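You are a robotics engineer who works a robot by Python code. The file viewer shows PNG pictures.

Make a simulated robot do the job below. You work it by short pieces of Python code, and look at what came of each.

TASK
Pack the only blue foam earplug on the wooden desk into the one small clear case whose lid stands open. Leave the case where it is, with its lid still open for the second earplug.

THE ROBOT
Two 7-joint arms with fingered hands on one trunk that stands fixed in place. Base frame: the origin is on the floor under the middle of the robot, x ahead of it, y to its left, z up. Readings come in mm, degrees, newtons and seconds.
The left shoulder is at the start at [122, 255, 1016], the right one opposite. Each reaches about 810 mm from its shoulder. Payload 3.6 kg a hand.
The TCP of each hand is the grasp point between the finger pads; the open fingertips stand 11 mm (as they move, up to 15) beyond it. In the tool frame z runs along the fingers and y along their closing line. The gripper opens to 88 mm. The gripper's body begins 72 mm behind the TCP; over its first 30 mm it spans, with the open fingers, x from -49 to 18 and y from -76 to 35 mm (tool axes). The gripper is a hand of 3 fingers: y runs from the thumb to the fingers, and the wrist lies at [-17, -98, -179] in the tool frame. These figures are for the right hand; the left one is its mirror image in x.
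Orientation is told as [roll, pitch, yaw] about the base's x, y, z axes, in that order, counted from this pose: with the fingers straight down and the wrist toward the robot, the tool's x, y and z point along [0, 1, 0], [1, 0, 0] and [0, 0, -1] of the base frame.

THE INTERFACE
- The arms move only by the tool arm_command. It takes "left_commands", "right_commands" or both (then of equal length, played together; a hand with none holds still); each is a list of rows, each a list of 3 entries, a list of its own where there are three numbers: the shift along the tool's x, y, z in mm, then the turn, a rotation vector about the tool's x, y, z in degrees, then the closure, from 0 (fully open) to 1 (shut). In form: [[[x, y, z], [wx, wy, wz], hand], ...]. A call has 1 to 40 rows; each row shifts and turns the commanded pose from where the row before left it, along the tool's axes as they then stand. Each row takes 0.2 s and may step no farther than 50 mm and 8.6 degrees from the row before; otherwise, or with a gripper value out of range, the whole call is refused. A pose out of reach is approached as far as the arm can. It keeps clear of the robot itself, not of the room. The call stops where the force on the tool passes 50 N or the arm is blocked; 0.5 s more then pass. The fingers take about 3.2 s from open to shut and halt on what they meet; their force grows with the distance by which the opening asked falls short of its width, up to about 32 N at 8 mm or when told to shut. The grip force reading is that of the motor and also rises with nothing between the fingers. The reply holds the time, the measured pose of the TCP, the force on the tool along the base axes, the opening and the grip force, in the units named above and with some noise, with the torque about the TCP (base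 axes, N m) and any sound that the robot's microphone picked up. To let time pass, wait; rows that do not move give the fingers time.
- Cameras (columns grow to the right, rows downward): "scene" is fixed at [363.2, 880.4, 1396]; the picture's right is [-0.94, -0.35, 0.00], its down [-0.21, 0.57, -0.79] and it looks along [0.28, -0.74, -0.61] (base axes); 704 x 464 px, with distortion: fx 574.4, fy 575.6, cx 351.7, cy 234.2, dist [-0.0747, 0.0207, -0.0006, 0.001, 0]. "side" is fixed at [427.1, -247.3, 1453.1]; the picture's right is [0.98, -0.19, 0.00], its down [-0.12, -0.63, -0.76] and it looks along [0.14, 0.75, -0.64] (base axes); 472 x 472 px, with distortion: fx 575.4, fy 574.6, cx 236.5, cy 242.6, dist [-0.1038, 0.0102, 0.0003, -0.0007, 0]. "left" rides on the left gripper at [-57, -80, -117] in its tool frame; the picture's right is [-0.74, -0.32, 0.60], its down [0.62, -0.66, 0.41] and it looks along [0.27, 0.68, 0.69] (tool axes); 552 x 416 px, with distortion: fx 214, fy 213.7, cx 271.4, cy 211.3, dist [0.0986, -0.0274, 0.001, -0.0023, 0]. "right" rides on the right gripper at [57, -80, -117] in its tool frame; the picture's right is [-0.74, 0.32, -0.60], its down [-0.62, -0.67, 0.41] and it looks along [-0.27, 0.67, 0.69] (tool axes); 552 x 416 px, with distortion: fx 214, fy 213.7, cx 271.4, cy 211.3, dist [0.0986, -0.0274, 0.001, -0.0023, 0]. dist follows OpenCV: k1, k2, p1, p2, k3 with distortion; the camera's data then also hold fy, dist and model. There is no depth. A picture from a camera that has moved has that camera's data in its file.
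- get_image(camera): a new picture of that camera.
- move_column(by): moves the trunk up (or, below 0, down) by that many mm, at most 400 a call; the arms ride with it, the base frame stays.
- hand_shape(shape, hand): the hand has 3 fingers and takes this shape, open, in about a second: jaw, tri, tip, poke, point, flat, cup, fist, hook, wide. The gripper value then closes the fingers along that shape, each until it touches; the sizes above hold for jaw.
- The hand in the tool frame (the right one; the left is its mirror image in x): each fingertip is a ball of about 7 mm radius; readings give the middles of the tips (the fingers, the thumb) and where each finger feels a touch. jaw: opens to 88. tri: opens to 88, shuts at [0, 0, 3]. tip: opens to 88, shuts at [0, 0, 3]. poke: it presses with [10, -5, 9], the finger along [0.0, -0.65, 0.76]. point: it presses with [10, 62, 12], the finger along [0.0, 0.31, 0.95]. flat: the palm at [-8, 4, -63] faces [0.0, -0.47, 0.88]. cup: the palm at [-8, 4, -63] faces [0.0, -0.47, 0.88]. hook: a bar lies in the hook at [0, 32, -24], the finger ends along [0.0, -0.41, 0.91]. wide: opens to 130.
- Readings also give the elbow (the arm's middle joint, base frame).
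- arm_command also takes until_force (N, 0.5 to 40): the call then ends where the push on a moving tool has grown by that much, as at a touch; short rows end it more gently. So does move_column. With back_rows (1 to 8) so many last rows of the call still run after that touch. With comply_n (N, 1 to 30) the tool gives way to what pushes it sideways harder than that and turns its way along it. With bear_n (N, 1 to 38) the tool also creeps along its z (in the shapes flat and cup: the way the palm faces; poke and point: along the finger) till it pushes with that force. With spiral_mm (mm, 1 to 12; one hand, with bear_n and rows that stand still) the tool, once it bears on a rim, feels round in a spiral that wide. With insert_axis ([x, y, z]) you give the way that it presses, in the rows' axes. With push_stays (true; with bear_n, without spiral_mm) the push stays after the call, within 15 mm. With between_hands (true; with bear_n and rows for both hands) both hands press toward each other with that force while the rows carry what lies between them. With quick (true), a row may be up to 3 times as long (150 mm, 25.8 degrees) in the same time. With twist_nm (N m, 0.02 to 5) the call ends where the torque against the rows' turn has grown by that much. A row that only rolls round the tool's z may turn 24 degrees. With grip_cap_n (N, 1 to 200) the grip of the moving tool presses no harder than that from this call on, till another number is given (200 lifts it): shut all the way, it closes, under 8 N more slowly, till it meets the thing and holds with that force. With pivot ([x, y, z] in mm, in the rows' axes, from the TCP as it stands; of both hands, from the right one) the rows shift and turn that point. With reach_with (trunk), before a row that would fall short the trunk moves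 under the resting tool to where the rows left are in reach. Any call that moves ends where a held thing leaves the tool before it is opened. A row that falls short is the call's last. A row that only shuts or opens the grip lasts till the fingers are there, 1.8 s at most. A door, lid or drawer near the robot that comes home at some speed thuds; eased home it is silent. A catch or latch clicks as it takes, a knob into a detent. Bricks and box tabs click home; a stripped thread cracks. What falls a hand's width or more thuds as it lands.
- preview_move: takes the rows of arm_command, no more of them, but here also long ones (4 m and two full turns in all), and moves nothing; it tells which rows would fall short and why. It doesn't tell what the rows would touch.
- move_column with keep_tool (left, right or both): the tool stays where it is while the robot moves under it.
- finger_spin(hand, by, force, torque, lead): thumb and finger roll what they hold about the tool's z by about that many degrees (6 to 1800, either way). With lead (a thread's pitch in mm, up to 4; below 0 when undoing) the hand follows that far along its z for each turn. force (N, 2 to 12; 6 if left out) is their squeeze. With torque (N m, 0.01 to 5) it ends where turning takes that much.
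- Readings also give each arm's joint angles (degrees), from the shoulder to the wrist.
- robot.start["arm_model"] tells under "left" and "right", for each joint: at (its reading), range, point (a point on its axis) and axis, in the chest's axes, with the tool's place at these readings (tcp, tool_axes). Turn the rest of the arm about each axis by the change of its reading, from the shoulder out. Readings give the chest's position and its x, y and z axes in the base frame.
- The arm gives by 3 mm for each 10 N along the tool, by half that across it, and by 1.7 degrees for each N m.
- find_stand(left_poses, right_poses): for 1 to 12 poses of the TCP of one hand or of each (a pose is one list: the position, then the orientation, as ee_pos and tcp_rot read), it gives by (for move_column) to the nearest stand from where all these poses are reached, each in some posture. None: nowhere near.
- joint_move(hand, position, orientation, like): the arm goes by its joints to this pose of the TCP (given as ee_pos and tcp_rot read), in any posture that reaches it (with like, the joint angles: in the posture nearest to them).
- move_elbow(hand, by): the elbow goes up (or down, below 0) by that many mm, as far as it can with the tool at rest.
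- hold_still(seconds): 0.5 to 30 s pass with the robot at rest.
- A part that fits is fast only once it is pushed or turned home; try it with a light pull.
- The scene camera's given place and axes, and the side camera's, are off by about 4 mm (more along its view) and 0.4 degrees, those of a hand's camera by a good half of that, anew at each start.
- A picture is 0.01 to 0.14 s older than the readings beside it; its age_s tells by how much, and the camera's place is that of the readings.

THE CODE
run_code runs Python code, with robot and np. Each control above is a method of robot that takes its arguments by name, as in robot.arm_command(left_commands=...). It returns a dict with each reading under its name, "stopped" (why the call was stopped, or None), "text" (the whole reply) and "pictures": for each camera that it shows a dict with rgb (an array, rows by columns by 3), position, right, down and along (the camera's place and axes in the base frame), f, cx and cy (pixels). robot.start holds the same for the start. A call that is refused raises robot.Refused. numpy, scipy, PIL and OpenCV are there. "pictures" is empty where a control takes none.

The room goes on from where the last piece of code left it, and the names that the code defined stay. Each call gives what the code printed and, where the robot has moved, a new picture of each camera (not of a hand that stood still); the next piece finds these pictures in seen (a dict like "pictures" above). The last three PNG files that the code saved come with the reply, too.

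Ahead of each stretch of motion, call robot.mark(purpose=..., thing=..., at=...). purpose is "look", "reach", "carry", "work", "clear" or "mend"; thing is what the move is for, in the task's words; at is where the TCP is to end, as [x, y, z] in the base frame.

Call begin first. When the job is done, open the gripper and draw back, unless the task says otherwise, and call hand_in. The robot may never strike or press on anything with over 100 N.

Request:
begin()

```text
The code runs in /workdir/runs/start0.
time: 0.0
left_ee_pos: [357.6, 414.9, 954.9]
left_tcp_rot: [0.1, 0.2, -0.1]
left_ft_force: [0.0, -0.3, 1.1]
left_moment: [-0.01, 0.0, -0.01]
left_gripper_width: 87.6
left_grasp_force: 0.2
left_shape: jaw
left_fingertips: [[-10.0, 51.4, 2.7], [10.2, 51.9, 3.0], [-0.6, -50.9, 1.6]]
left_joint angles: [3.3, 66.5, 62.5, 142.1, 89.0, -108.5, 32.3]
left_elbow: [113.6, 552.1, 914.5]
right_ee_pos: [468.3, -9.5, 933.5]
right_tcp_rot: [-0.1, 0.0, 0.0]
right_ft_force: [-0.2, -0.2, -0.5]
right_moment: [0.04, 0.03, 0.01]
right_gripper_width: 87.7
right_grasp_force: 0.1
right_shape: jaw
right_fingertips: [[9.5, 51.6, 2.6], [-10.4, 51.2, 3.2], [0.0, -50.5, 0.2]]
right_joint angles: [105.2, 12.4, -70.0, 120.7, 61.2, -115.6, 95.1]
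right_elbow: [432.3, -296.7, 1024.0]
trunk travel left (down, up): [-162.0, 595.0]
chest position: [105.9, 1.0, 1020.5]
chest axes: [[0.9629, -0.0003, -0.2697], [0.0, 1.0, -0.0012], [0.2697, 0.0012, 0.9629]]
at 0 s; pictures: scene, right, left, side
```

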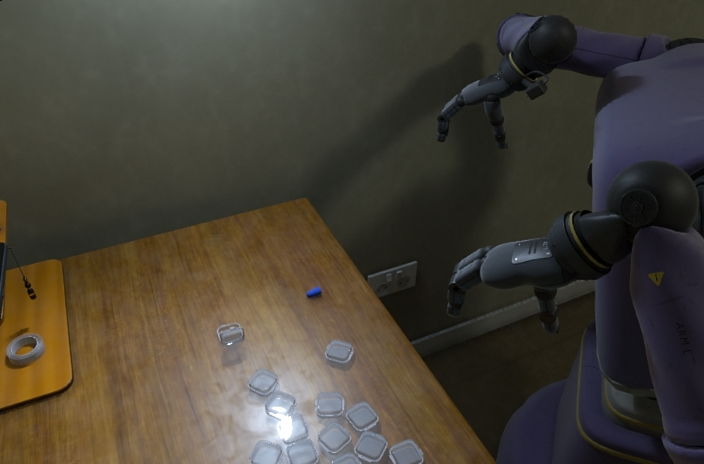

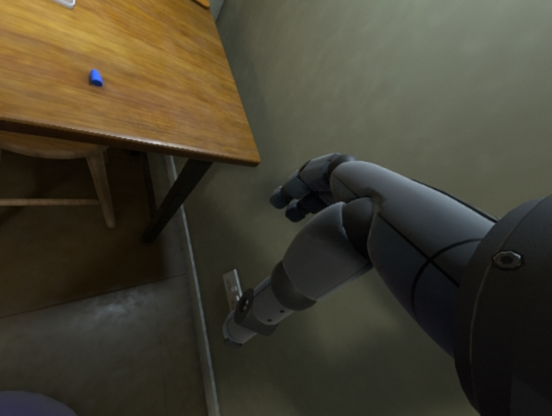

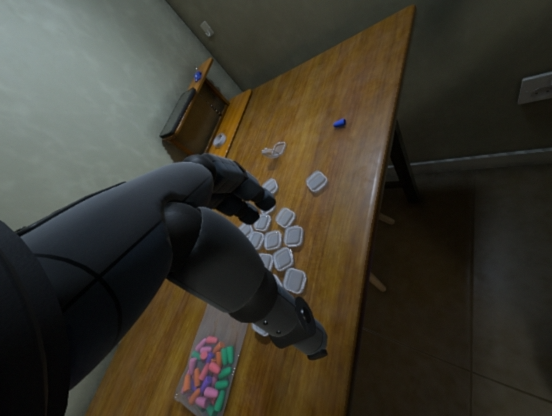

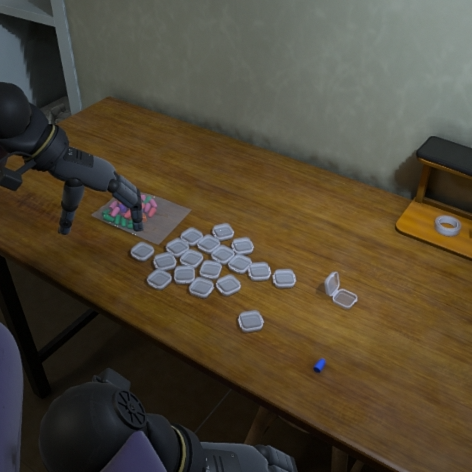

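```python
import cv2, numpy as np
from PIL import Image
S=robot.start
print(S.keys())
P=S['pictures']
for k,v in P.items():
    print(k,{a:(b if a!='rgb' else b.shape) for a,b in v.items()})
def crop(pic,c,r,s,name=None,interp=cv2.INTER_CUBIC):
    im=pic['rgb']; x0=max(0,int(c[0]-r)); y0=max(0,int(c[1]-r))
    sub=im[y0:y0+2*r,x0:x0+2*r]
    out=cv2.resize(sub,None,fx=s,fy=s,interpolation=interp)
    if name: Image.fromarray(out).save(name)
    return out
a=np.hstack([crop(P['scene'],(313,292),20,12),crop(P['side'],(320,366),20,12)])
b=np.hstack([crop(P['right'],(96,77),20,12),crop(P['left'],(339,123),20,12)])
Image.fromarray(np.vstack([a,b])).save('plug.png')
a=np.hstack([crop(P['scene'],(231,338),30,10),crop(P['side'],(340,290),30,10)])
b=np.hstack([crop(P['right'],(62,30),30,10),crop(P['left'],(273,150),30,10)])
Image.fromarray(np.vstack([a,b])).save('case.png')
print(S['arm_model'])
```

```text
dict_keys(['stopped', 'text', 'time', 'left_ee_pos', 'left_tcp_rot', 'left_ft_force', 'left_moment', 'left_gripper_width', 'left_grasp_force', 'left_shape', 'left_fingertips', 'left_joint angles', 'left_elbow', 'right_ee_pos', 'right_tcp_rot', 'right_ft_force', 'right_moment', 'right_gripper_width', 'right_grasp_force', 'right_shape', 'right_fingertips', 'right_joint angles', 'right_elbow', 'trunk travel left (down, up)', 'chest position', 'chest axes', 'pictures', 'arm_model'])
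scene {'position': array([ 363.2,  880.4, 1396. ]), 'right': array([-0.9379, -0.3468,  0.    ]), 'down': array([-0.2112,  0.5711, -0.7932]), 'along': array([ 0.2751, -0.744 , -0.6089]), 'f': 574.4, 'cx': 351.7, 'cy': 234.2, 'fy': 575.6, 'dist': array([-0.0747,  0.0207, -0.0006,  0.001 ,  0.    ]), 'model': 'radial', 'age_s': 0.057, 'rgb': (464, 704, 3)}
right {'position': array([ 387.9,   46.8, 1049.9]), 'right': array([ 0.3183, -0.7355,  0.5981]), 'down': array([-0.6653, -0.6228, -0.4117]), 'along': array([ 0.6753, -0.2668, -0.6876]), 'f': 214.0, 'cx': 271.4, 'cy': 211.3, 'fy': 213.7, 'dist': array([ 0.0986, -0.0274,  0.001 , -0.0023,  0.    ]), 'model': 'radial', 'age_s': 0.035, 'rgb': (416, 552, 3)}
left {'position': array([ 277.8,  357.6, 1071.1]), 'right': array([-0.3193, -0.7351, -0.5981]), 'down': array([-0.6654,  0.6233, -0.4108]), 'along': array([ 0.6748,  0.2668, -0.6881]), 'f': 214.0, 'cx': 271.4, 'cy': 211.3, 'fy': 213.7, 'dist': array([ 0.0986, -0.0274,  0.001 , -0.0023,  0.    ]), 'model': 'radial', 'age_s': 0.045, 'rgb': (416, 552, 3)}
side {'position': array([ 427.1, -247.3, 1453.1]), 'right': array([ 0.982 , -0.1887,  0.    ]), 'down': array([-0.1216, -0.6327, -0.7648]), 'along': array([ 0.1443,  0.7511, -0.6442]), 'f': 575.4, 'cx': 236.5, 'cy': 242.6, 'fy': 574.6, 'dist': array([-0.1038,  0.0102,  0.0003, -0.0007,  0.    ]), 'model': 'radial', 'age_s': 0.069, 'rgb': (472, 472, 3)}
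{'left': {'at': [3.33, 66.51, 62.52, 142.14, 88.99, -108.48, 32.29], 'range': [[-66.0, 170.0], [-23.0, 147.0], [-147.0, 147.0], [2.0, 144.0], [-164.0, 164.0], [-115.0, 115.0], [-172.0, 172.0]], 'point': [[16.0, 185.4, 0.4], [15.9, 253.4, 0.5], [18.2, 339.3, -36.7], [35.5, 550.0, -98.8], [66.8, 527.7, -10.1], [112.3, 428.2, 152.3], [156.1, 428.3, 119.1]], 'axis': [[0.0003, -1.0, -0.0012], [0.9981, 0.0003, 0.0618], [-0.0243, -0.9176, 0.3968], [0.9117, -0.1832, -0.3678], [-0.2325, 0.5079, -0.8295], [-0.3226, -0.8448, -0.4268], [-0.7965, -0.0013, 0.6047]], 'slides': [False, False, False, False, False, False, False], 'tcp': [255.2, 411.8, 6.7], 'tool_axes': [[-0.0004, 1.0, 0.0016], [0.9622, 0.0, 0.2722], [0.2722, 0.0016, -0.9622]]}, 'right': {'at': [105.15, 12.37, -70.01, 120.72, 61.21, -115.56, 95.1], 'range': [[-66.0, 170.0], [-23.0, 147.0], [-147.0, 147.0], [2.0, 144.0], [-164.0, 164.0], [-115.0, 115.0], [-172.0, 172.0]], 'point': [[16.1, -187.8, 0.0], [16.1, -255.8, -0.1], [104.3, -275.9, 24.1], [313.0, -295.9, 91.8], [302.0, -204.8, 122.2], [225.1, -28.9, 161.0], [269.0, -28.9, 127.8]], 'axis': [[0.0003, -1.0, -0.0012], [0.265, 0.0012, -0.9642], [0.9419, -0.2143, 0.2586], [-0.3196, -0.335, 0.8864], [-0.3924, 0.8982, 0.198], [0.602, 0.088, 0.7936], [0.7966, 0.001, -0.6044]], 'slides': [False, False, False, False, False, False, False], 'tcp': [368.0, -12.0, 15.5], 'tool_axes': [[-0.0002, 1.0, 0.0013], [0.9622, -0.0001, 0.2725], [0.2725, 0.0013, -0.9622]]}}
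at 0 s; pictures: plug.png, case.png
```

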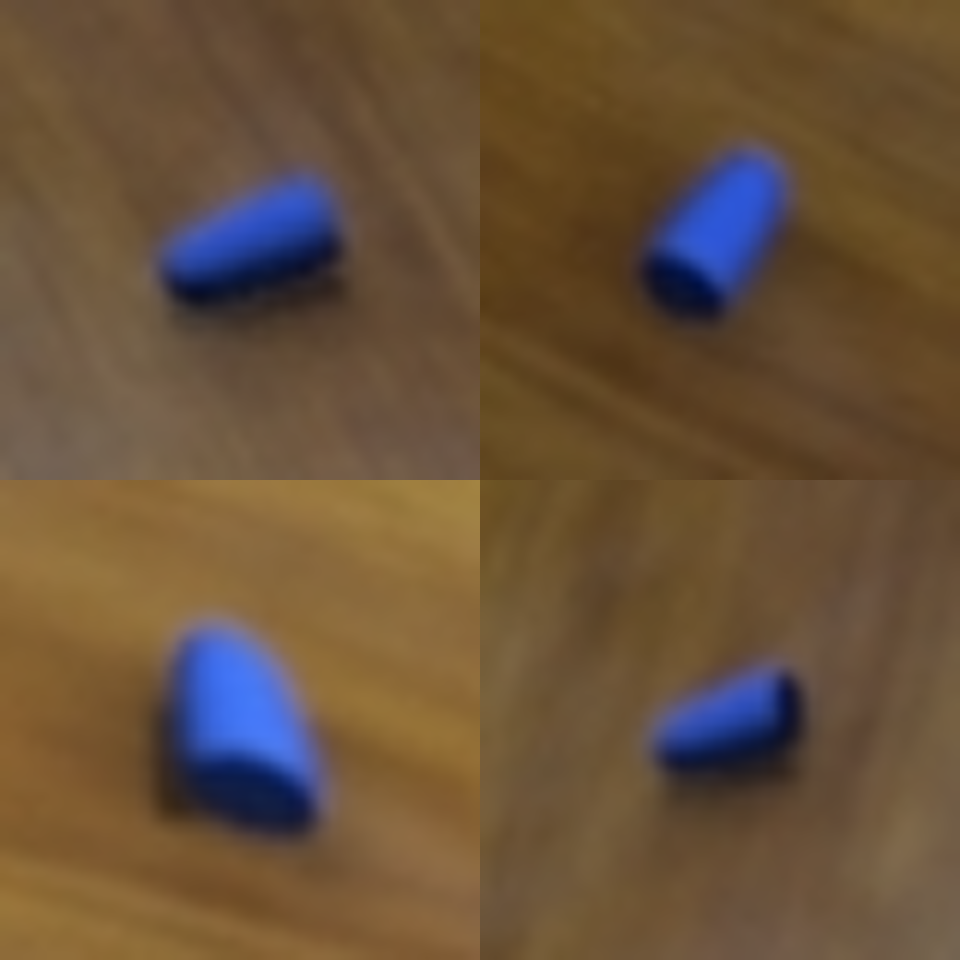

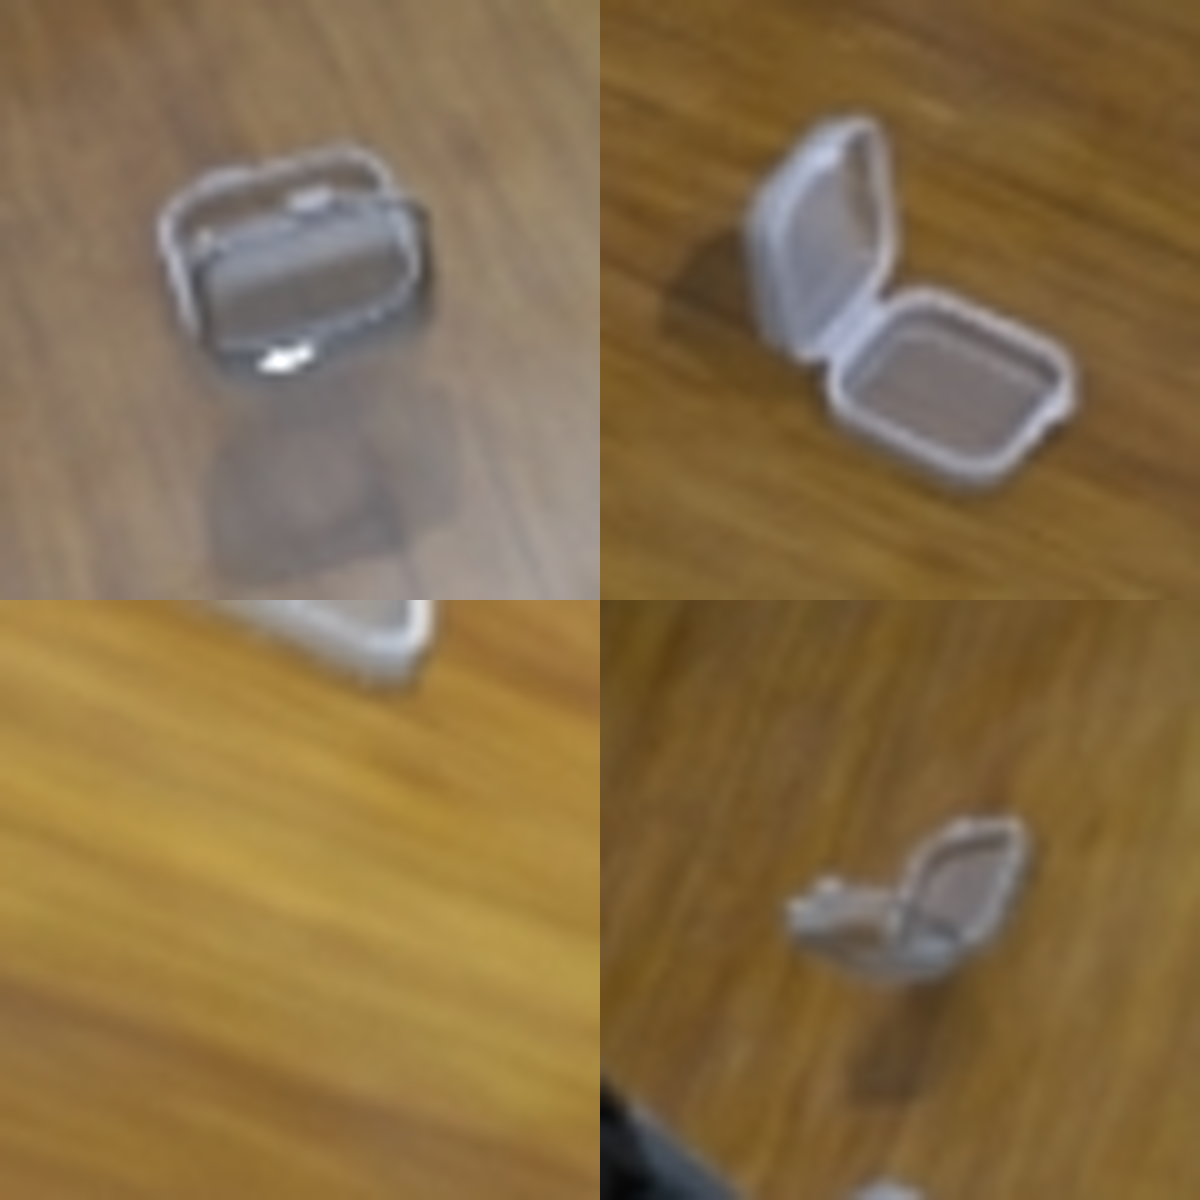

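```python
def K(p): return np.array([[p['f'],0,p['cx']],[0,p['fy'],p['cy']],[0,0,1]])
def Rc(p): return np.array([p['right'],p['down'],p['along']])
def ray(p,uv):
    n=cv2.undistortPointsIter(np.array([[uv]],float),K(p),np.array(p['dist']),None,None,(3,100,1e-10))[0,0]
    d=Rc(p).T@np.array([n[0],n[1],1]); return np.array(p['position'],float),d/np.linalg.norm(d)
def proj(p,X):
    X=np.atleast_2d(X).astype(float); c=(X-p['position'])@Rc(p).T
    uv,_=cv2.projectPoints(c,np.zeros(3),np.zeros(3),K(p),np.array(p['dist'])); return uv[:,0]
def tri(obs):
    A=np.zeros((3,3));b=np.zeros(3)
    for p,uv in obs:
        o,d=ray(p,uv);M=np.eye(3)-np.outer(d,d);A+=M;b+=M@o
    X=np.linalg.solve(A,b)
    return X,[np.round(proj(p,X)[0]-uv,1) for p,uv in obs]
def onz(p,uv,z):
    o,d=ray(p,uv); return o+d*(z-o[2])/d[2]
def bluemask(im):
    im=im.astype(int); return (im[...,2]-im[...,0]>12)&(im[...,2]-im[...,1]>12)&(im[...,2]>1.5*im[...,0])
def bluec(p,c,r=20):
    m=bluemask(p['rgb']); mm=np.zeros_like(m); mm[max(0,c[1]-r):c[1]+r,max(0,c[0]-r):c[0]+r]=1
    ys,xs=np.nonzero(m&mm); return np.array([xs.mean(),ys.mean()]),len(xs)
cs={'scene':(313,292),'side':(320,366),'right':(96,77),'left':(339,123)}
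ob={k:bluec(P[k],c)[0] for k,c in cs.items()}
print(ob)
print(tri([(P[k],ob[k]) for k in ob]))
import itertools
for a,b in itertools.combinations(ob,2): print(a,b,tri([(P[k],ob[k]) for k in (a,b)]))
# desk corner
print('corner',tri([(P['scene'],(306,197.5)),(P['right'],(259.5,161)),(P['left'],(414,5))]))
print('case',tri([(P['side'],(345,298)),(P['left'],(279,148.5))]))
```

```text
{'scene': array([313.73469388, 291.84693878]), 'side': array([319.23762376, 365.08910891]), 'right': array([95.55862069, 77.66206897]), 'left': array([339.41538462, 122.89230769])}
(array([655.12953235, 261.96522583, 754.61543152]), [array([1.4, 0.3]), array([ 1.6, -1. ]), array([-0.1,  0.4]), array([-0.1,  0.2])])
scene side (array([655.06285843, 262.07548481, 753.96084407]), [array([1.4, 0.7]), array([ 1.5, -0.8])])
scene right (array([656.78753132, 262.62062324, 754.65068271]), [array([0.3, 0.3]), array([ 0.5, -0.3])])
scene left (array([658.13196006, 260.72017428, 752.78874552]), [array([0.1, 0.2]), array([-0. , -0.2])])
side right (array([650.51390995, 257.64051415, 760.06493066]), [array([-0.1, -0.5]), array([0.4, 0.6])])
side left (array([652.8983724 , 261.35758829, 755.37795414]), [array([ 0.4, -0.8]), array([0.6, 0.1])])
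right left (array([654.85653078, 261.78214379, 755.37901642]), [array([-0.1,  0.1]), array([-0.1, -0.1])])
corner (array([783.37053392,   6.32358743, 747.13805723]), [array([0.7, 0.4]), array([0.6, 0.3]), array([-1.2,  0.5])])
case (array([737.12187481, 388.91579779, 754.96200698]), [array([ 0.1, -0.3]), array([0.2, 0. ])])
at 0 s; pictures: none, as the robot has not moved
```

```python
def avg(cam,n=6):
    ps=[robot.get_image(camera=cam)['pictures'][cam] for i in range(n)]
    p=dict(ps[-1]); p['rgb']=np.mean([q['rgb'].astype(float) for q in ps],0).round().astype(np.uint8)
    for k in ('position','right','down','along'): p[k]=np.mean([q[k] for q in ps],0)
    return p
A0={k:avg(k) for k in P}
def ortho(p,c,half,z,s,grid=10):
    n=int(2*half*s); i,j=np.mgrid[0:n,0:n]
    X=np.stack([c[0]+half-i/s,c[1]+half-j/s,np.full(i.shape,z,float)],-1).reshape(-1,3)
    uv=proj(p,X).reshape(n,n,2).astype(np.float32)
    im=cv2.remap(p['rgb'],uv[...,0],uv[...,1],cv2.INTER_CUBIC)
    if grid:
        ov=im.copy()
        for x in np.arange(np.ceil((c[0]-half)/grid)*grid,c[0]+half,grid):
            r=int(round((c[0]+half-x)*s)); cv2.line(ov,(0,r),(n,r),(0,255,0),1); cv2.putText(im,str(int(x)),(0,r),0,0.35,(255,255,255));cv2.putText(ov,str(int(x)),(0,r),0,0.35,(255,255,255))
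        for y in np.arange(np.ceil((c[1]-half)/grid)*grid,c[1]+half,grid):
            r=int(round((c[1]+half-y)*s)); cv2.line(ov,(r,0),(r,n),(0,255,0),1); cv2.putText(im,str(int(y)),(r,10),0,0.35,(255,255,255));cv2.putText(ov,str(int(y)),(r,10),0,0.35,(255,255,255))
        im=cv2.addWeighted(im,0.75,ov,0.25,0)
    return im
Image.fromarray(np.hstack([ortho(A0[k],(650,380),350,748,1,50) for k in ('scene','side')])).save('top.png')
Image.fromarray(np.hstack([ortho(A0[k],(735,395),40,757,6) for k in ('scene','side','left')])).save('case.png')
Image.fromarray(np.hstack([ortho(A0[k],(655,262),25,755,7) for k in ('scene','side','left','right')])).save('plug.png')
```

```text
at 0 s; pictures: top.png, case.png, plug.png
```

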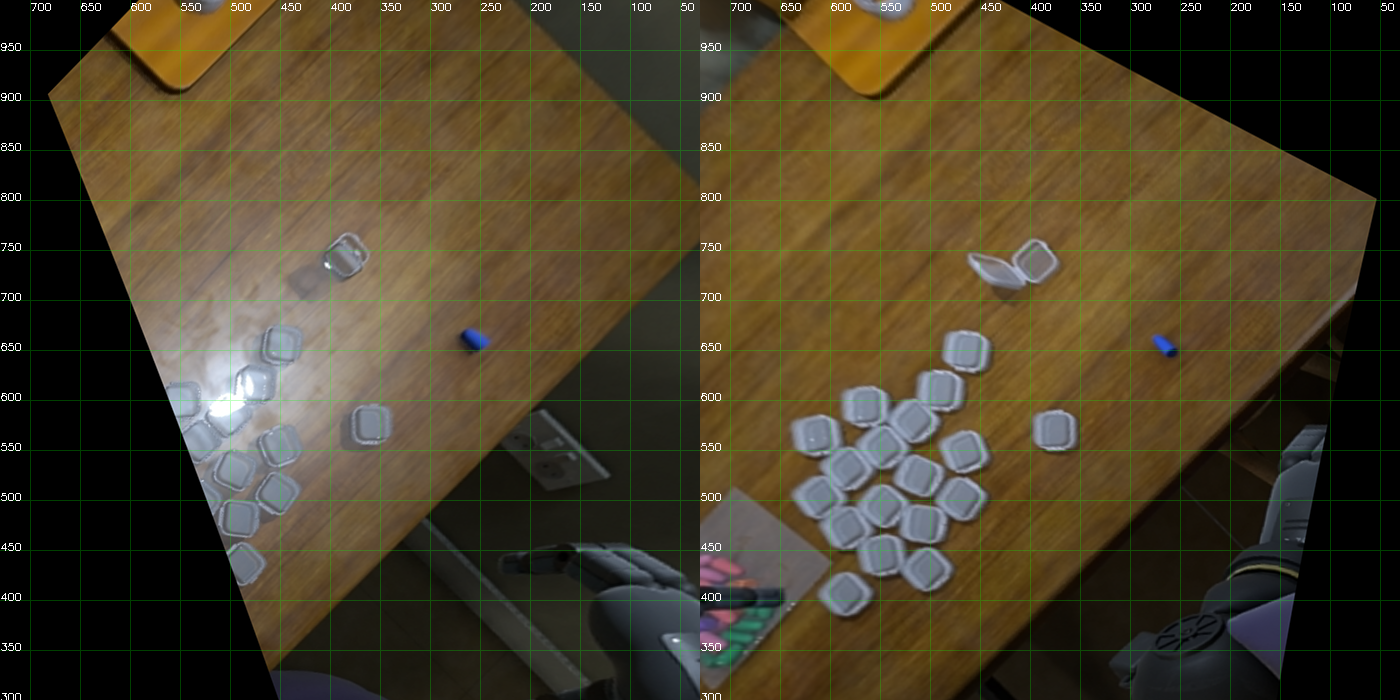

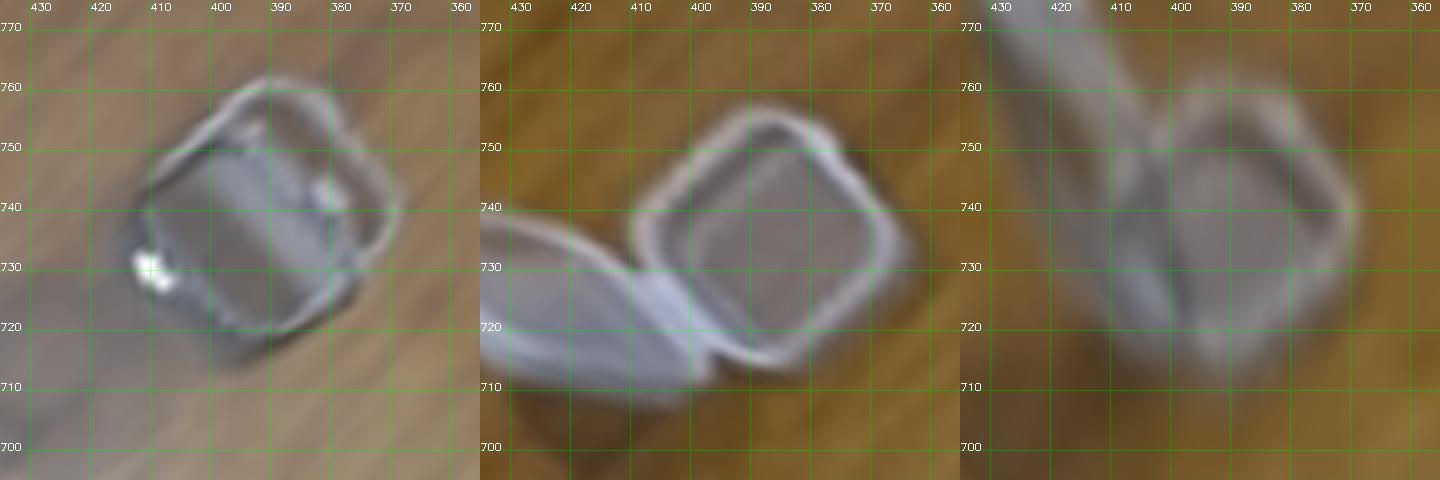

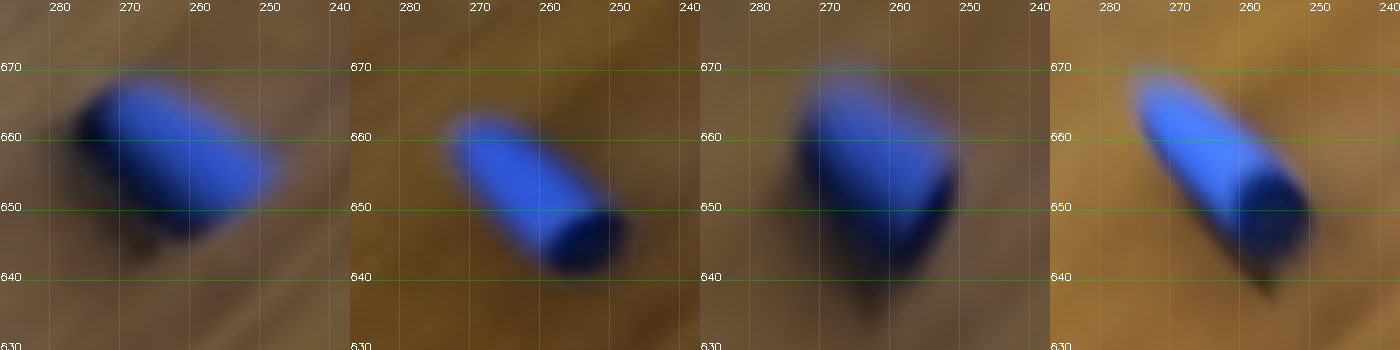

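```python
from scipy.spatial.transform import Rotation as Rot
R0=np.array([[0,1,0],[1,0,0],[0,0,-1.]]).T
def Rof(rpy): return Rot.from_euler('xyz',rpy,degrees=True).as_matrix()@R0
Image.fromarray(np.hstack([crop(A0['scene'],(510,280),80,4),crop(A0['side'],(90,180),80,4)])).save('hand.png')
Image.fromarray(np.hstack([crop(A0['scene'],(231,338),22,14),crop(A0['side'],(340,290),22,14),crop(A0['left'],(273,150),22,14)])).save('case.png')
print(robot.find_stand(left_poses=[[655,262,810,0,0,-45],[655,262,759,0,0,-45],[737,389,830,0,0,45],[737,389,768,0,0,45]]))
```

```text
{'stopped': None, 'text': 'by: -100.0', 'by': -100.0, 'pictures': {}}
at 0 s; pictures: scene, side, hand.png, case.png
```

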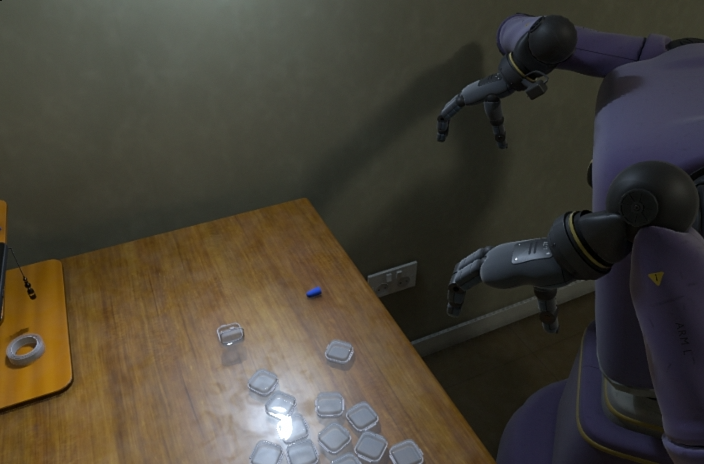

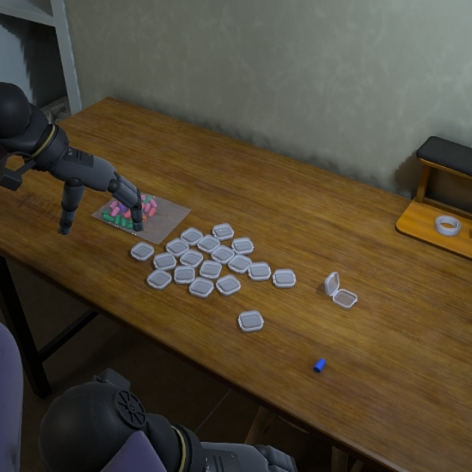

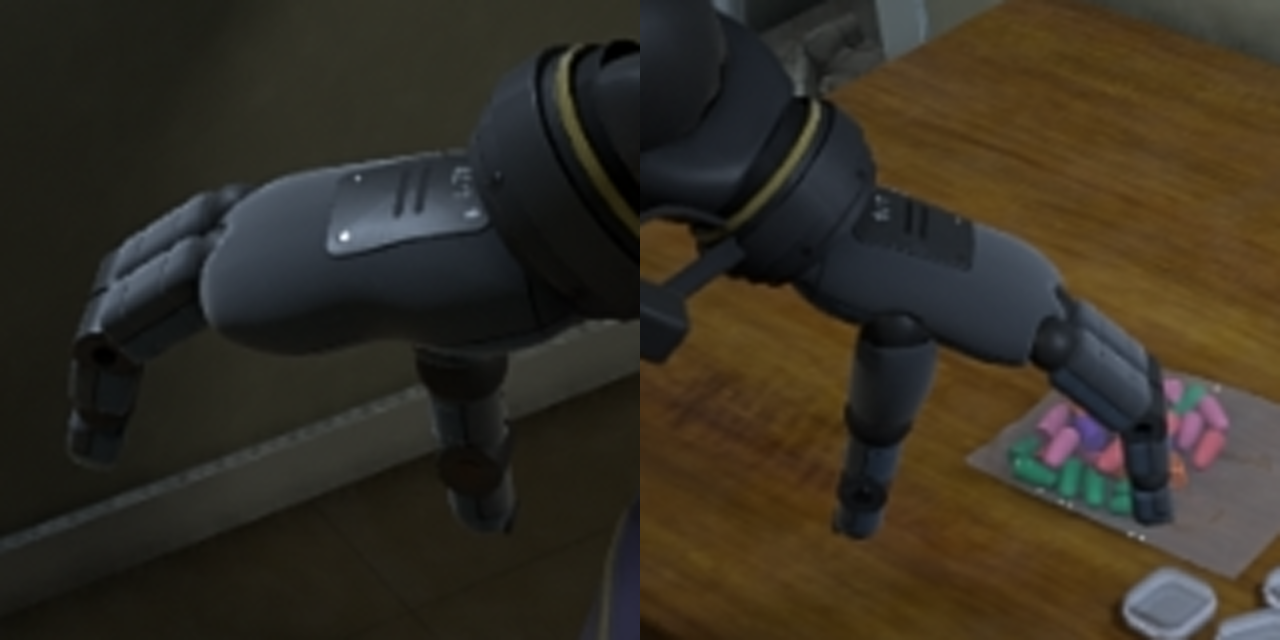

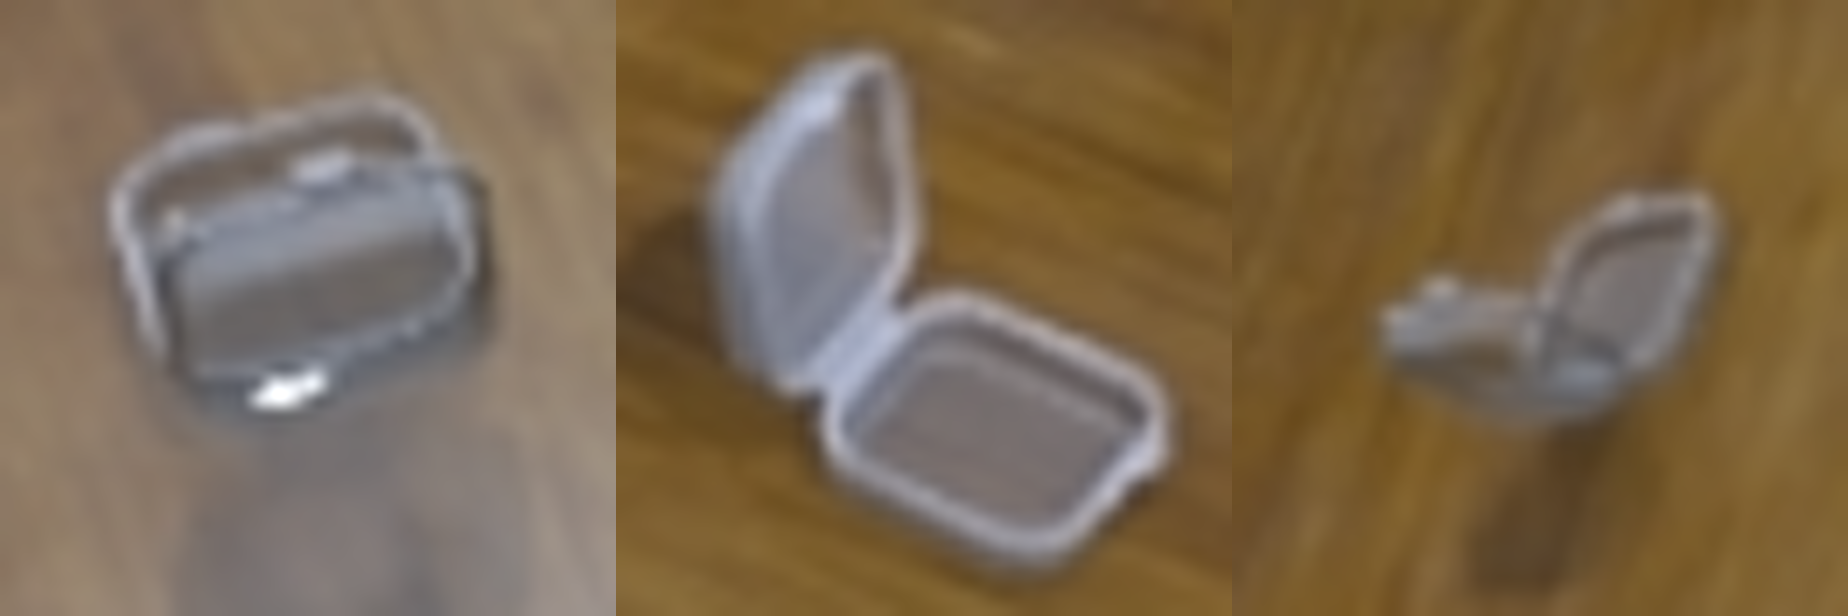

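```python
def rows_for(p0,Ra,wps):
    rows=[];p=np.array(p0,float);R=Ra
    for q,Rq,g in wps:
        q=np.array(q,float)
        rows.append([(R.T@(q-p)).round(3).tolist(),np.degrees(Rot.from_matrix(R.T@Rq).as_rotvec()).round(3).tolist(),float(g)])
        p=q;R=Rq
    return rows
p0=np.array(S['left_ee_pos']);Ra=Rof(S['left_tcp_rot'])
wps=[([655,262,810],Rof([0,0,-45]),.6),([655,262,759],Rof([0,0,-45]),.6),([655,262,810],Rof([0,0,-45]),.6),([737,389,830],Rof([0,0,45]),.6),([737,389,768],Rof([0,0,45]),.6)]
print(robot.preview_move(left_commands=rows_for(p0,Ra,wps))['text'])
for ps in [[655,262,810,0,0,-45],[655,262,759,0,0,-45],[737,389,830,0,0,45],[737,389,768,0,0,45]]:
    print(ps,robot.find_stand(left_poses=[ps])['text'])
```

```text
every row is in reach
left fingertips at the last pose, as now bent (base frame): [[780.0, 417.0, 768.0], [766.0, 431.0, 767.0], [701.0, 352.0, 769.0]]
[655, 262, 810, 0, 0, -45] by: 0.0
[655, 262, 759, 0, 0, -45] by: -100.0
[737, 389, 830, 0, 0, 45] by: -100.0
[737, 389, 768, 0, 0, 45] by: -100.0
at 0 s; pictures: scene, side
```

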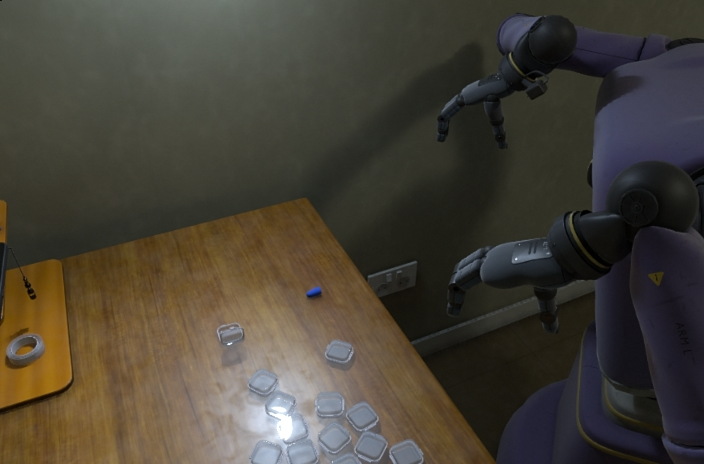

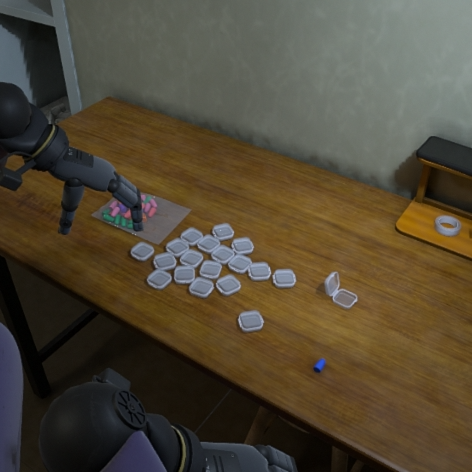

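```python
from scipy.optimize import least_squares
M=S['arm_model']['left']
def fk(q,st=S):
    C=np.array(st['chest axes']).T; c0=np.array(st['chest position'])
    R=np.eye(3);t=np.zeros(3);pts=[]
    for i in range(7):
        a=np.array(M['axis'][i]);p=np.array(M['point'][i])
        pts.append(C@(R@p+t)+c0)
        Ri=Rot.from_rotvec(a*np.radians(q[i]-M['at'][i])).as_matrix()
        t=t+R@(p-Ri@p);R=R@Ri
    return C@(R@np.array(M['tcp'])+t)+c0, C@R@np.array(M['tool_axes']).T, pts
q=np.array(S['left_joint angles'])
print(fk(q)[0],fk(q)[1].round(2))
from scipy.spatial.transform import Slerp
pp,RR=p0,Ra
for w,Rw,g in wps:
    sl=Slerp([0,1],Rot.from_matrix([RR,Rw]))
    for t in np.linspace(0,1,11)[1:]:
        pt=pp+(np.array(w)-pp)*t;Rt=sl(t).as_matrix();q0=q.copy()
        f=lambda x:np.r_[fk(x)[0]-pt,200*Rot.from_matrix(fk(x)[1]@Rt.T).as_rotvec(),0.02*(x-q0)]
        q=least_squares(f,q0).x
    pp,RR=np.array(w,float),Rw
    print(w,q.round(0),fk(q)[2][3].round(0))
Image.fromarray(cv2.resize(A0['left']['rgb'][90:320,200:400],None,fx=5,fy=5,interpolation=cv2.INTER_CUBIC)).save('a.png')
Image.fromarray(np.hstack([ortho(A0[k],(560,440),130,764,2,20) for k in ('scene','side','left')])).save('top.png')
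```

```text
[353.40197744 412.82611565 957.40954972] [[-0.  1.  0.]
 [ 1.  0. -0.]
 [-0.  0. -1.]]
[655, 262, 810] [-57. 133.  57.  84. 118. -36. -22.] [ 348.  464. 1071.]
[655, 262, 759] [-63. 135.  57.  82. 118. -31. -24.] [ 356.  460. 1047.]
[655, 262, 810] [-57. 133.  57.  84. 118. -36. -22.] [ 348.  464. 1071.]
[737, 389, 830] [-49. 155.  29.  64.  96. -50.  82.] [ 392.  374. 1119.]
[737, 389, 768] [-56. 156.  27.  62.  93. -45.  88.] [ 405.  368. 1086.]
at 0 s; pictures: a.png, top.png
```

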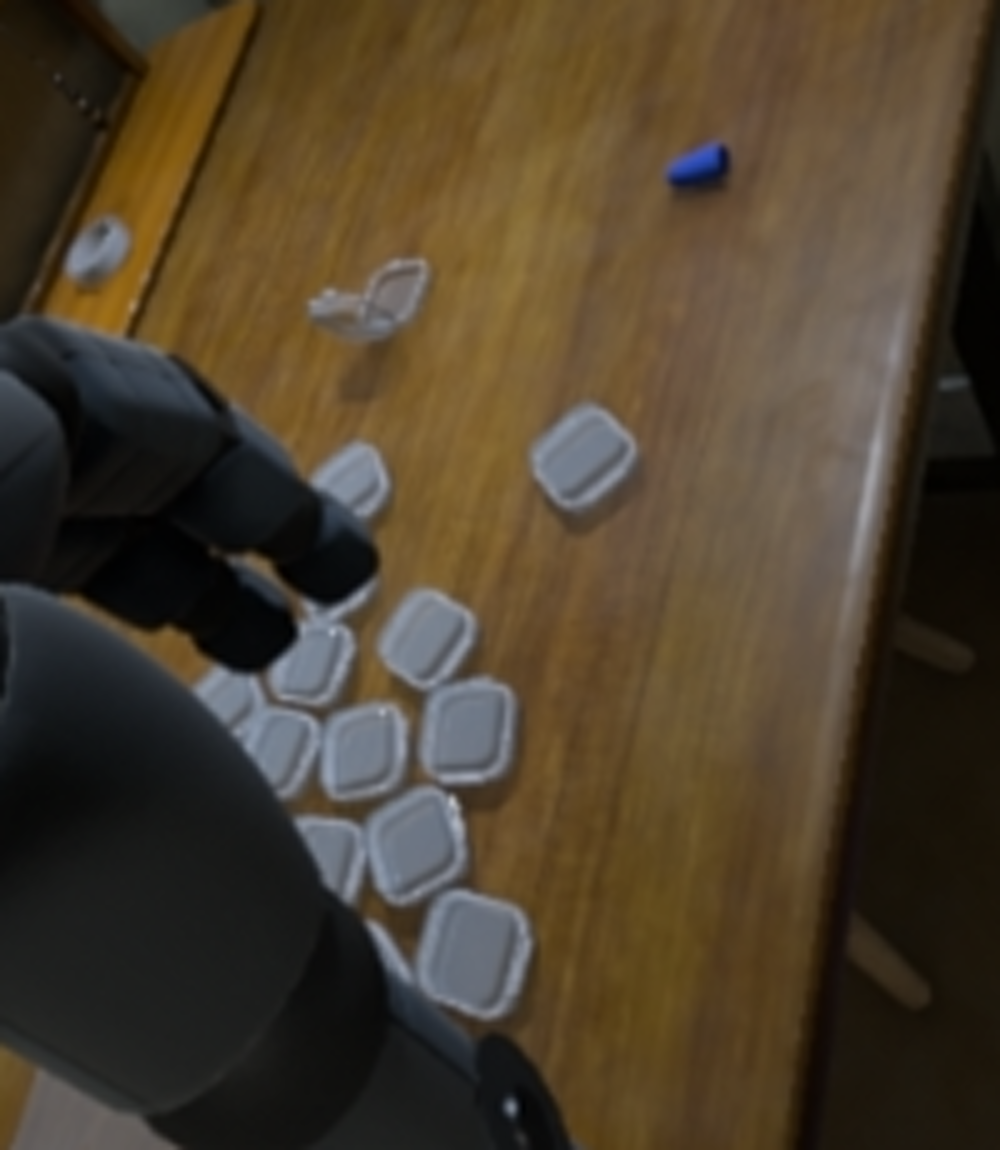

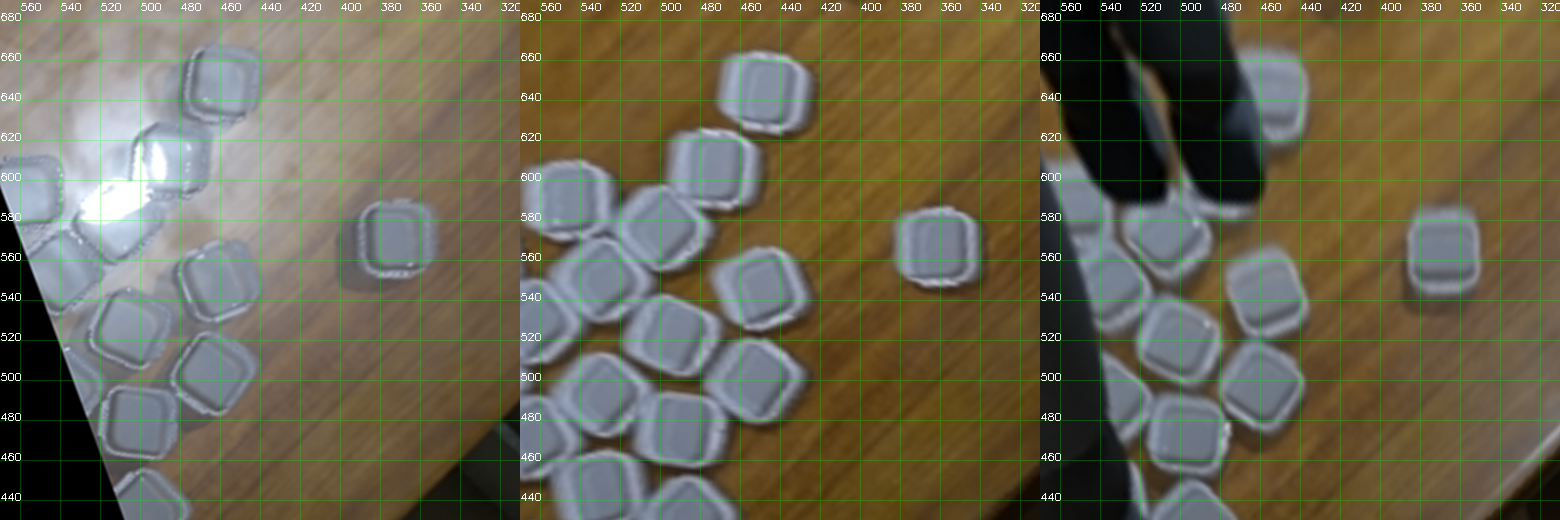

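```python
def ease(t): return t*t*(3-2*t)
def bez(pts,t):
    pts=[np.array(p,float) for p in pts]
    while len(pts)>1: pts=[a+(b-a)*t for a,b in zip(pts,pts[1:])]
    return pts[0]
def path(pts,Ra,Rb,g0,g1,n,rot=(0,1)):
    sl=Slerp([0,1],Rot.from_matrix([Ra,Rb]));w=[]
    for i in range(1,n+1):
        t=i/n; tr=ease(np.clip((t-rot[0])/(rot[1]-rot[0]),0,1))
        w.append((bez(pts,ease(t)),sl(tr).as_matrix(),g0+(g1-g0)*min(1,t*1.2)))
    rows=rows_for(pts[0],Ra,w)
    print('max step',max(np.linalg.norm(r[0]) for r in rows).round(1),max(np.linalg.norm(r[1]) for r in rows).round(1))
    return rows
def show(r):
    print('\n'.join(l for l in r['text'].split('\n') if not l.startswith('right')))
robot.mark(purpose='reach',thing='blue foam earplug',at=[655,262,800])
r=robot.hand_shape(shape='tip',hand='left'); show(r)
p0=np.array(r['left_ee_pos']);Ra=Rof(r['left_tcp_rot'])
rows=path([p0,[640,270,900],[655,262,800]],Ra,Rof([0,0,-45]),0,0.62,16)
pv=robot.preview_move(left_commands=rows);print(pv['text'])
if 'every row is in reach' in pv['text']:
    r=robot.arm_command(left_commands=rows); show(r)
```

```text
time: 0.9
left_ee_pos: [357.5, 414.8, 954.6]
left_tcp_rot: [0.0, 0.2, -0.1]
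left_ft_force: [-0.2, -0.6, -0.2]
left_moment: [-0.02, 0.0, 0.0]
left_gripper_width: 87.6
left_grasp_force: 0.1
left_shape: tip
left_fingertips: [[-10.0, 51.4, 2.7], [10.2, 51.9, 3.0], [-0.6, -50.9, 1.6]]
left_joint angles: [3.3, 66.5, 62.5, 142.2, 89.0, -108.5, 32.3]
left_elbow: [114.0, 549.7, 912.8]
trunk travel left (down, up): [-162.0, 595.0]
chest position: [105.9, 1.0, 1020.5]
chest axes: [[0.9629, -0.0003, -0.2697], [0.0, 1.0, -0.0012], [0.2697, 0.0012, 0.9629]]
max step 41.3 4.2
every row is in reach
left fingertips at the last pose, as now bent (base frame): [[684.0, 218.0, 799.0], [698.0, 232.0, 799.0], [619.0, 297.0, 801.0]]
time: 5.1
left_ee_pos: [654.5, 259.8, 801.7]
left_tcp_rot: [0.2, -0.2, -44.9]
left_ft_force: [-0.4, -0.3, -0.5]
left_moment: [0.01, 0.0, 0.01]
left_gripper_width: 33.2
left_grasp_force: 0.0
left_shape: tip
left_fingertips: [[-9.9, 24.7, 3.1], [10.5, 23.5, 3.8], [0.6, -24.9, 2.2]]
left_joint angles: [-56.8, 132.6, 56.7, 86.1, 116.1, -34.9, -19.8]
left_elbow: [346.7, 468.3, 1068.0]
left joints allow a turn about the tool's z of: [50.0, -10.0]
trunk travel left (down, up): [-162.0, 595.0]
chest position: [107.5, 1.4, 1019.0]
chest axes: [[0.9626, -0.0002, -0.271], [0.0, 1.0, -0.0009], [0.271, 0.0008, 0.9626]]
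at 5 s; pictures: scene, left, side
```

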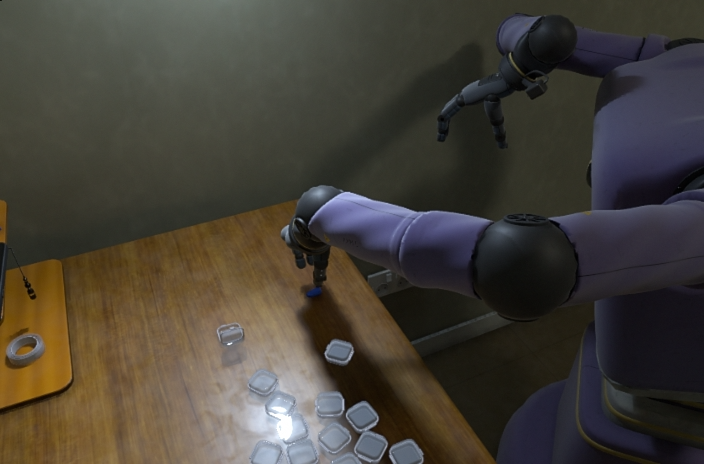

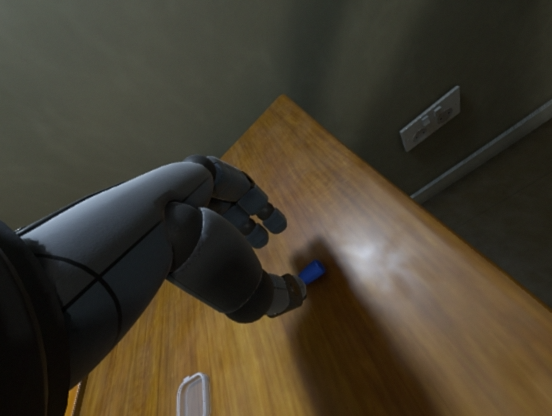

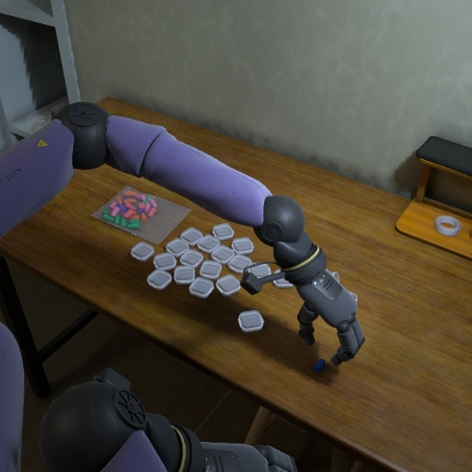

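```python
def state(n=8):
    rs=[robot.get_image(camera='left') for i in range(n)]
    return rs
rr=robot.get_image(camera='left'); print(rr.keys()); print(rr['text'])
A1={k:avg(k,8) for k in ('scene','side','left','right')}
r1=r
def tipsb(r):
    return np.array(r['left_ee_pos'])+np.array(r['left_fingertips'])@Rof(r['left_tcp_rot']).T
def view(p,c,rad,s,pts=(),circ=(),gamma=0.7,lines=()):
    c=np.round(c).astype(int)
    x0=c[0]-rad;y0=c[1]-rad
    im=np.pad(p['rgb'],((200,200),(200,200),(0,0)))[y0+200:y0+200+2*rad,x0+200:x0+200+2*rad]
    im=(255*(im/255.)**gamma).astype(np.uint8)
    im=cv2.resize(im,None,fx=s,fy=s,interpolation=cv2.INTER_CUBIC)
    T=lambda uv:tuple(np.round((uv-[x0,y0]+0.5)*s-0.5).astype(int).tolist())
    for X in pts: cv2.drawMarker(im,T(proj(p,X)[0]),(255,0,0),0,8,1)
    for X,ra in circ:
        d=np.array(X)-p['position'];d/=np.linalg.norm(d);u=np.cross(d,[0,0,1]);u/=np.linalg.norm(u);v=np.cross(d,u)
        a=np.linspace(0,2*np.pi,40)[:,None]
        cv2.polylines(im,[np.array([T(q) for q in proj(p,X+ra*(np.cos(a)*u+np.sin(a)*v))])],True,(0,255,0),1)
    for L in lines: cv2.polylines(im,[np.array([T(q) for q in proj(p,np.array(L))])],False,(255,0,0),1)
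    return im
T1=tipsb(r1);print(T1)
pl=np.array([655,262,754.6])
ims=[view(A1[k],proj(A1[k],[655,261,785])[0],rad,s,[pl],[(t,7) for t in T1]) for k,rad,s in (('scene',45,8),('side',45,8),('left',60,6),('right',36,10))]
Image.fromarray(np.vstack([np.hstack(ims[:2]),np.hstack(ims[2:])])).save('a.png')
```

```text
dict_keys(['stopped', 'text', 'taken', 'pictures'])
taken
[[665.02319003 235.35249836 798.65169962]
 [678.5761592  250.64976524 798.01872823]
 [637.29682099 277.80112049 799.41520396]]
at 5 s; pictures: a.png
```

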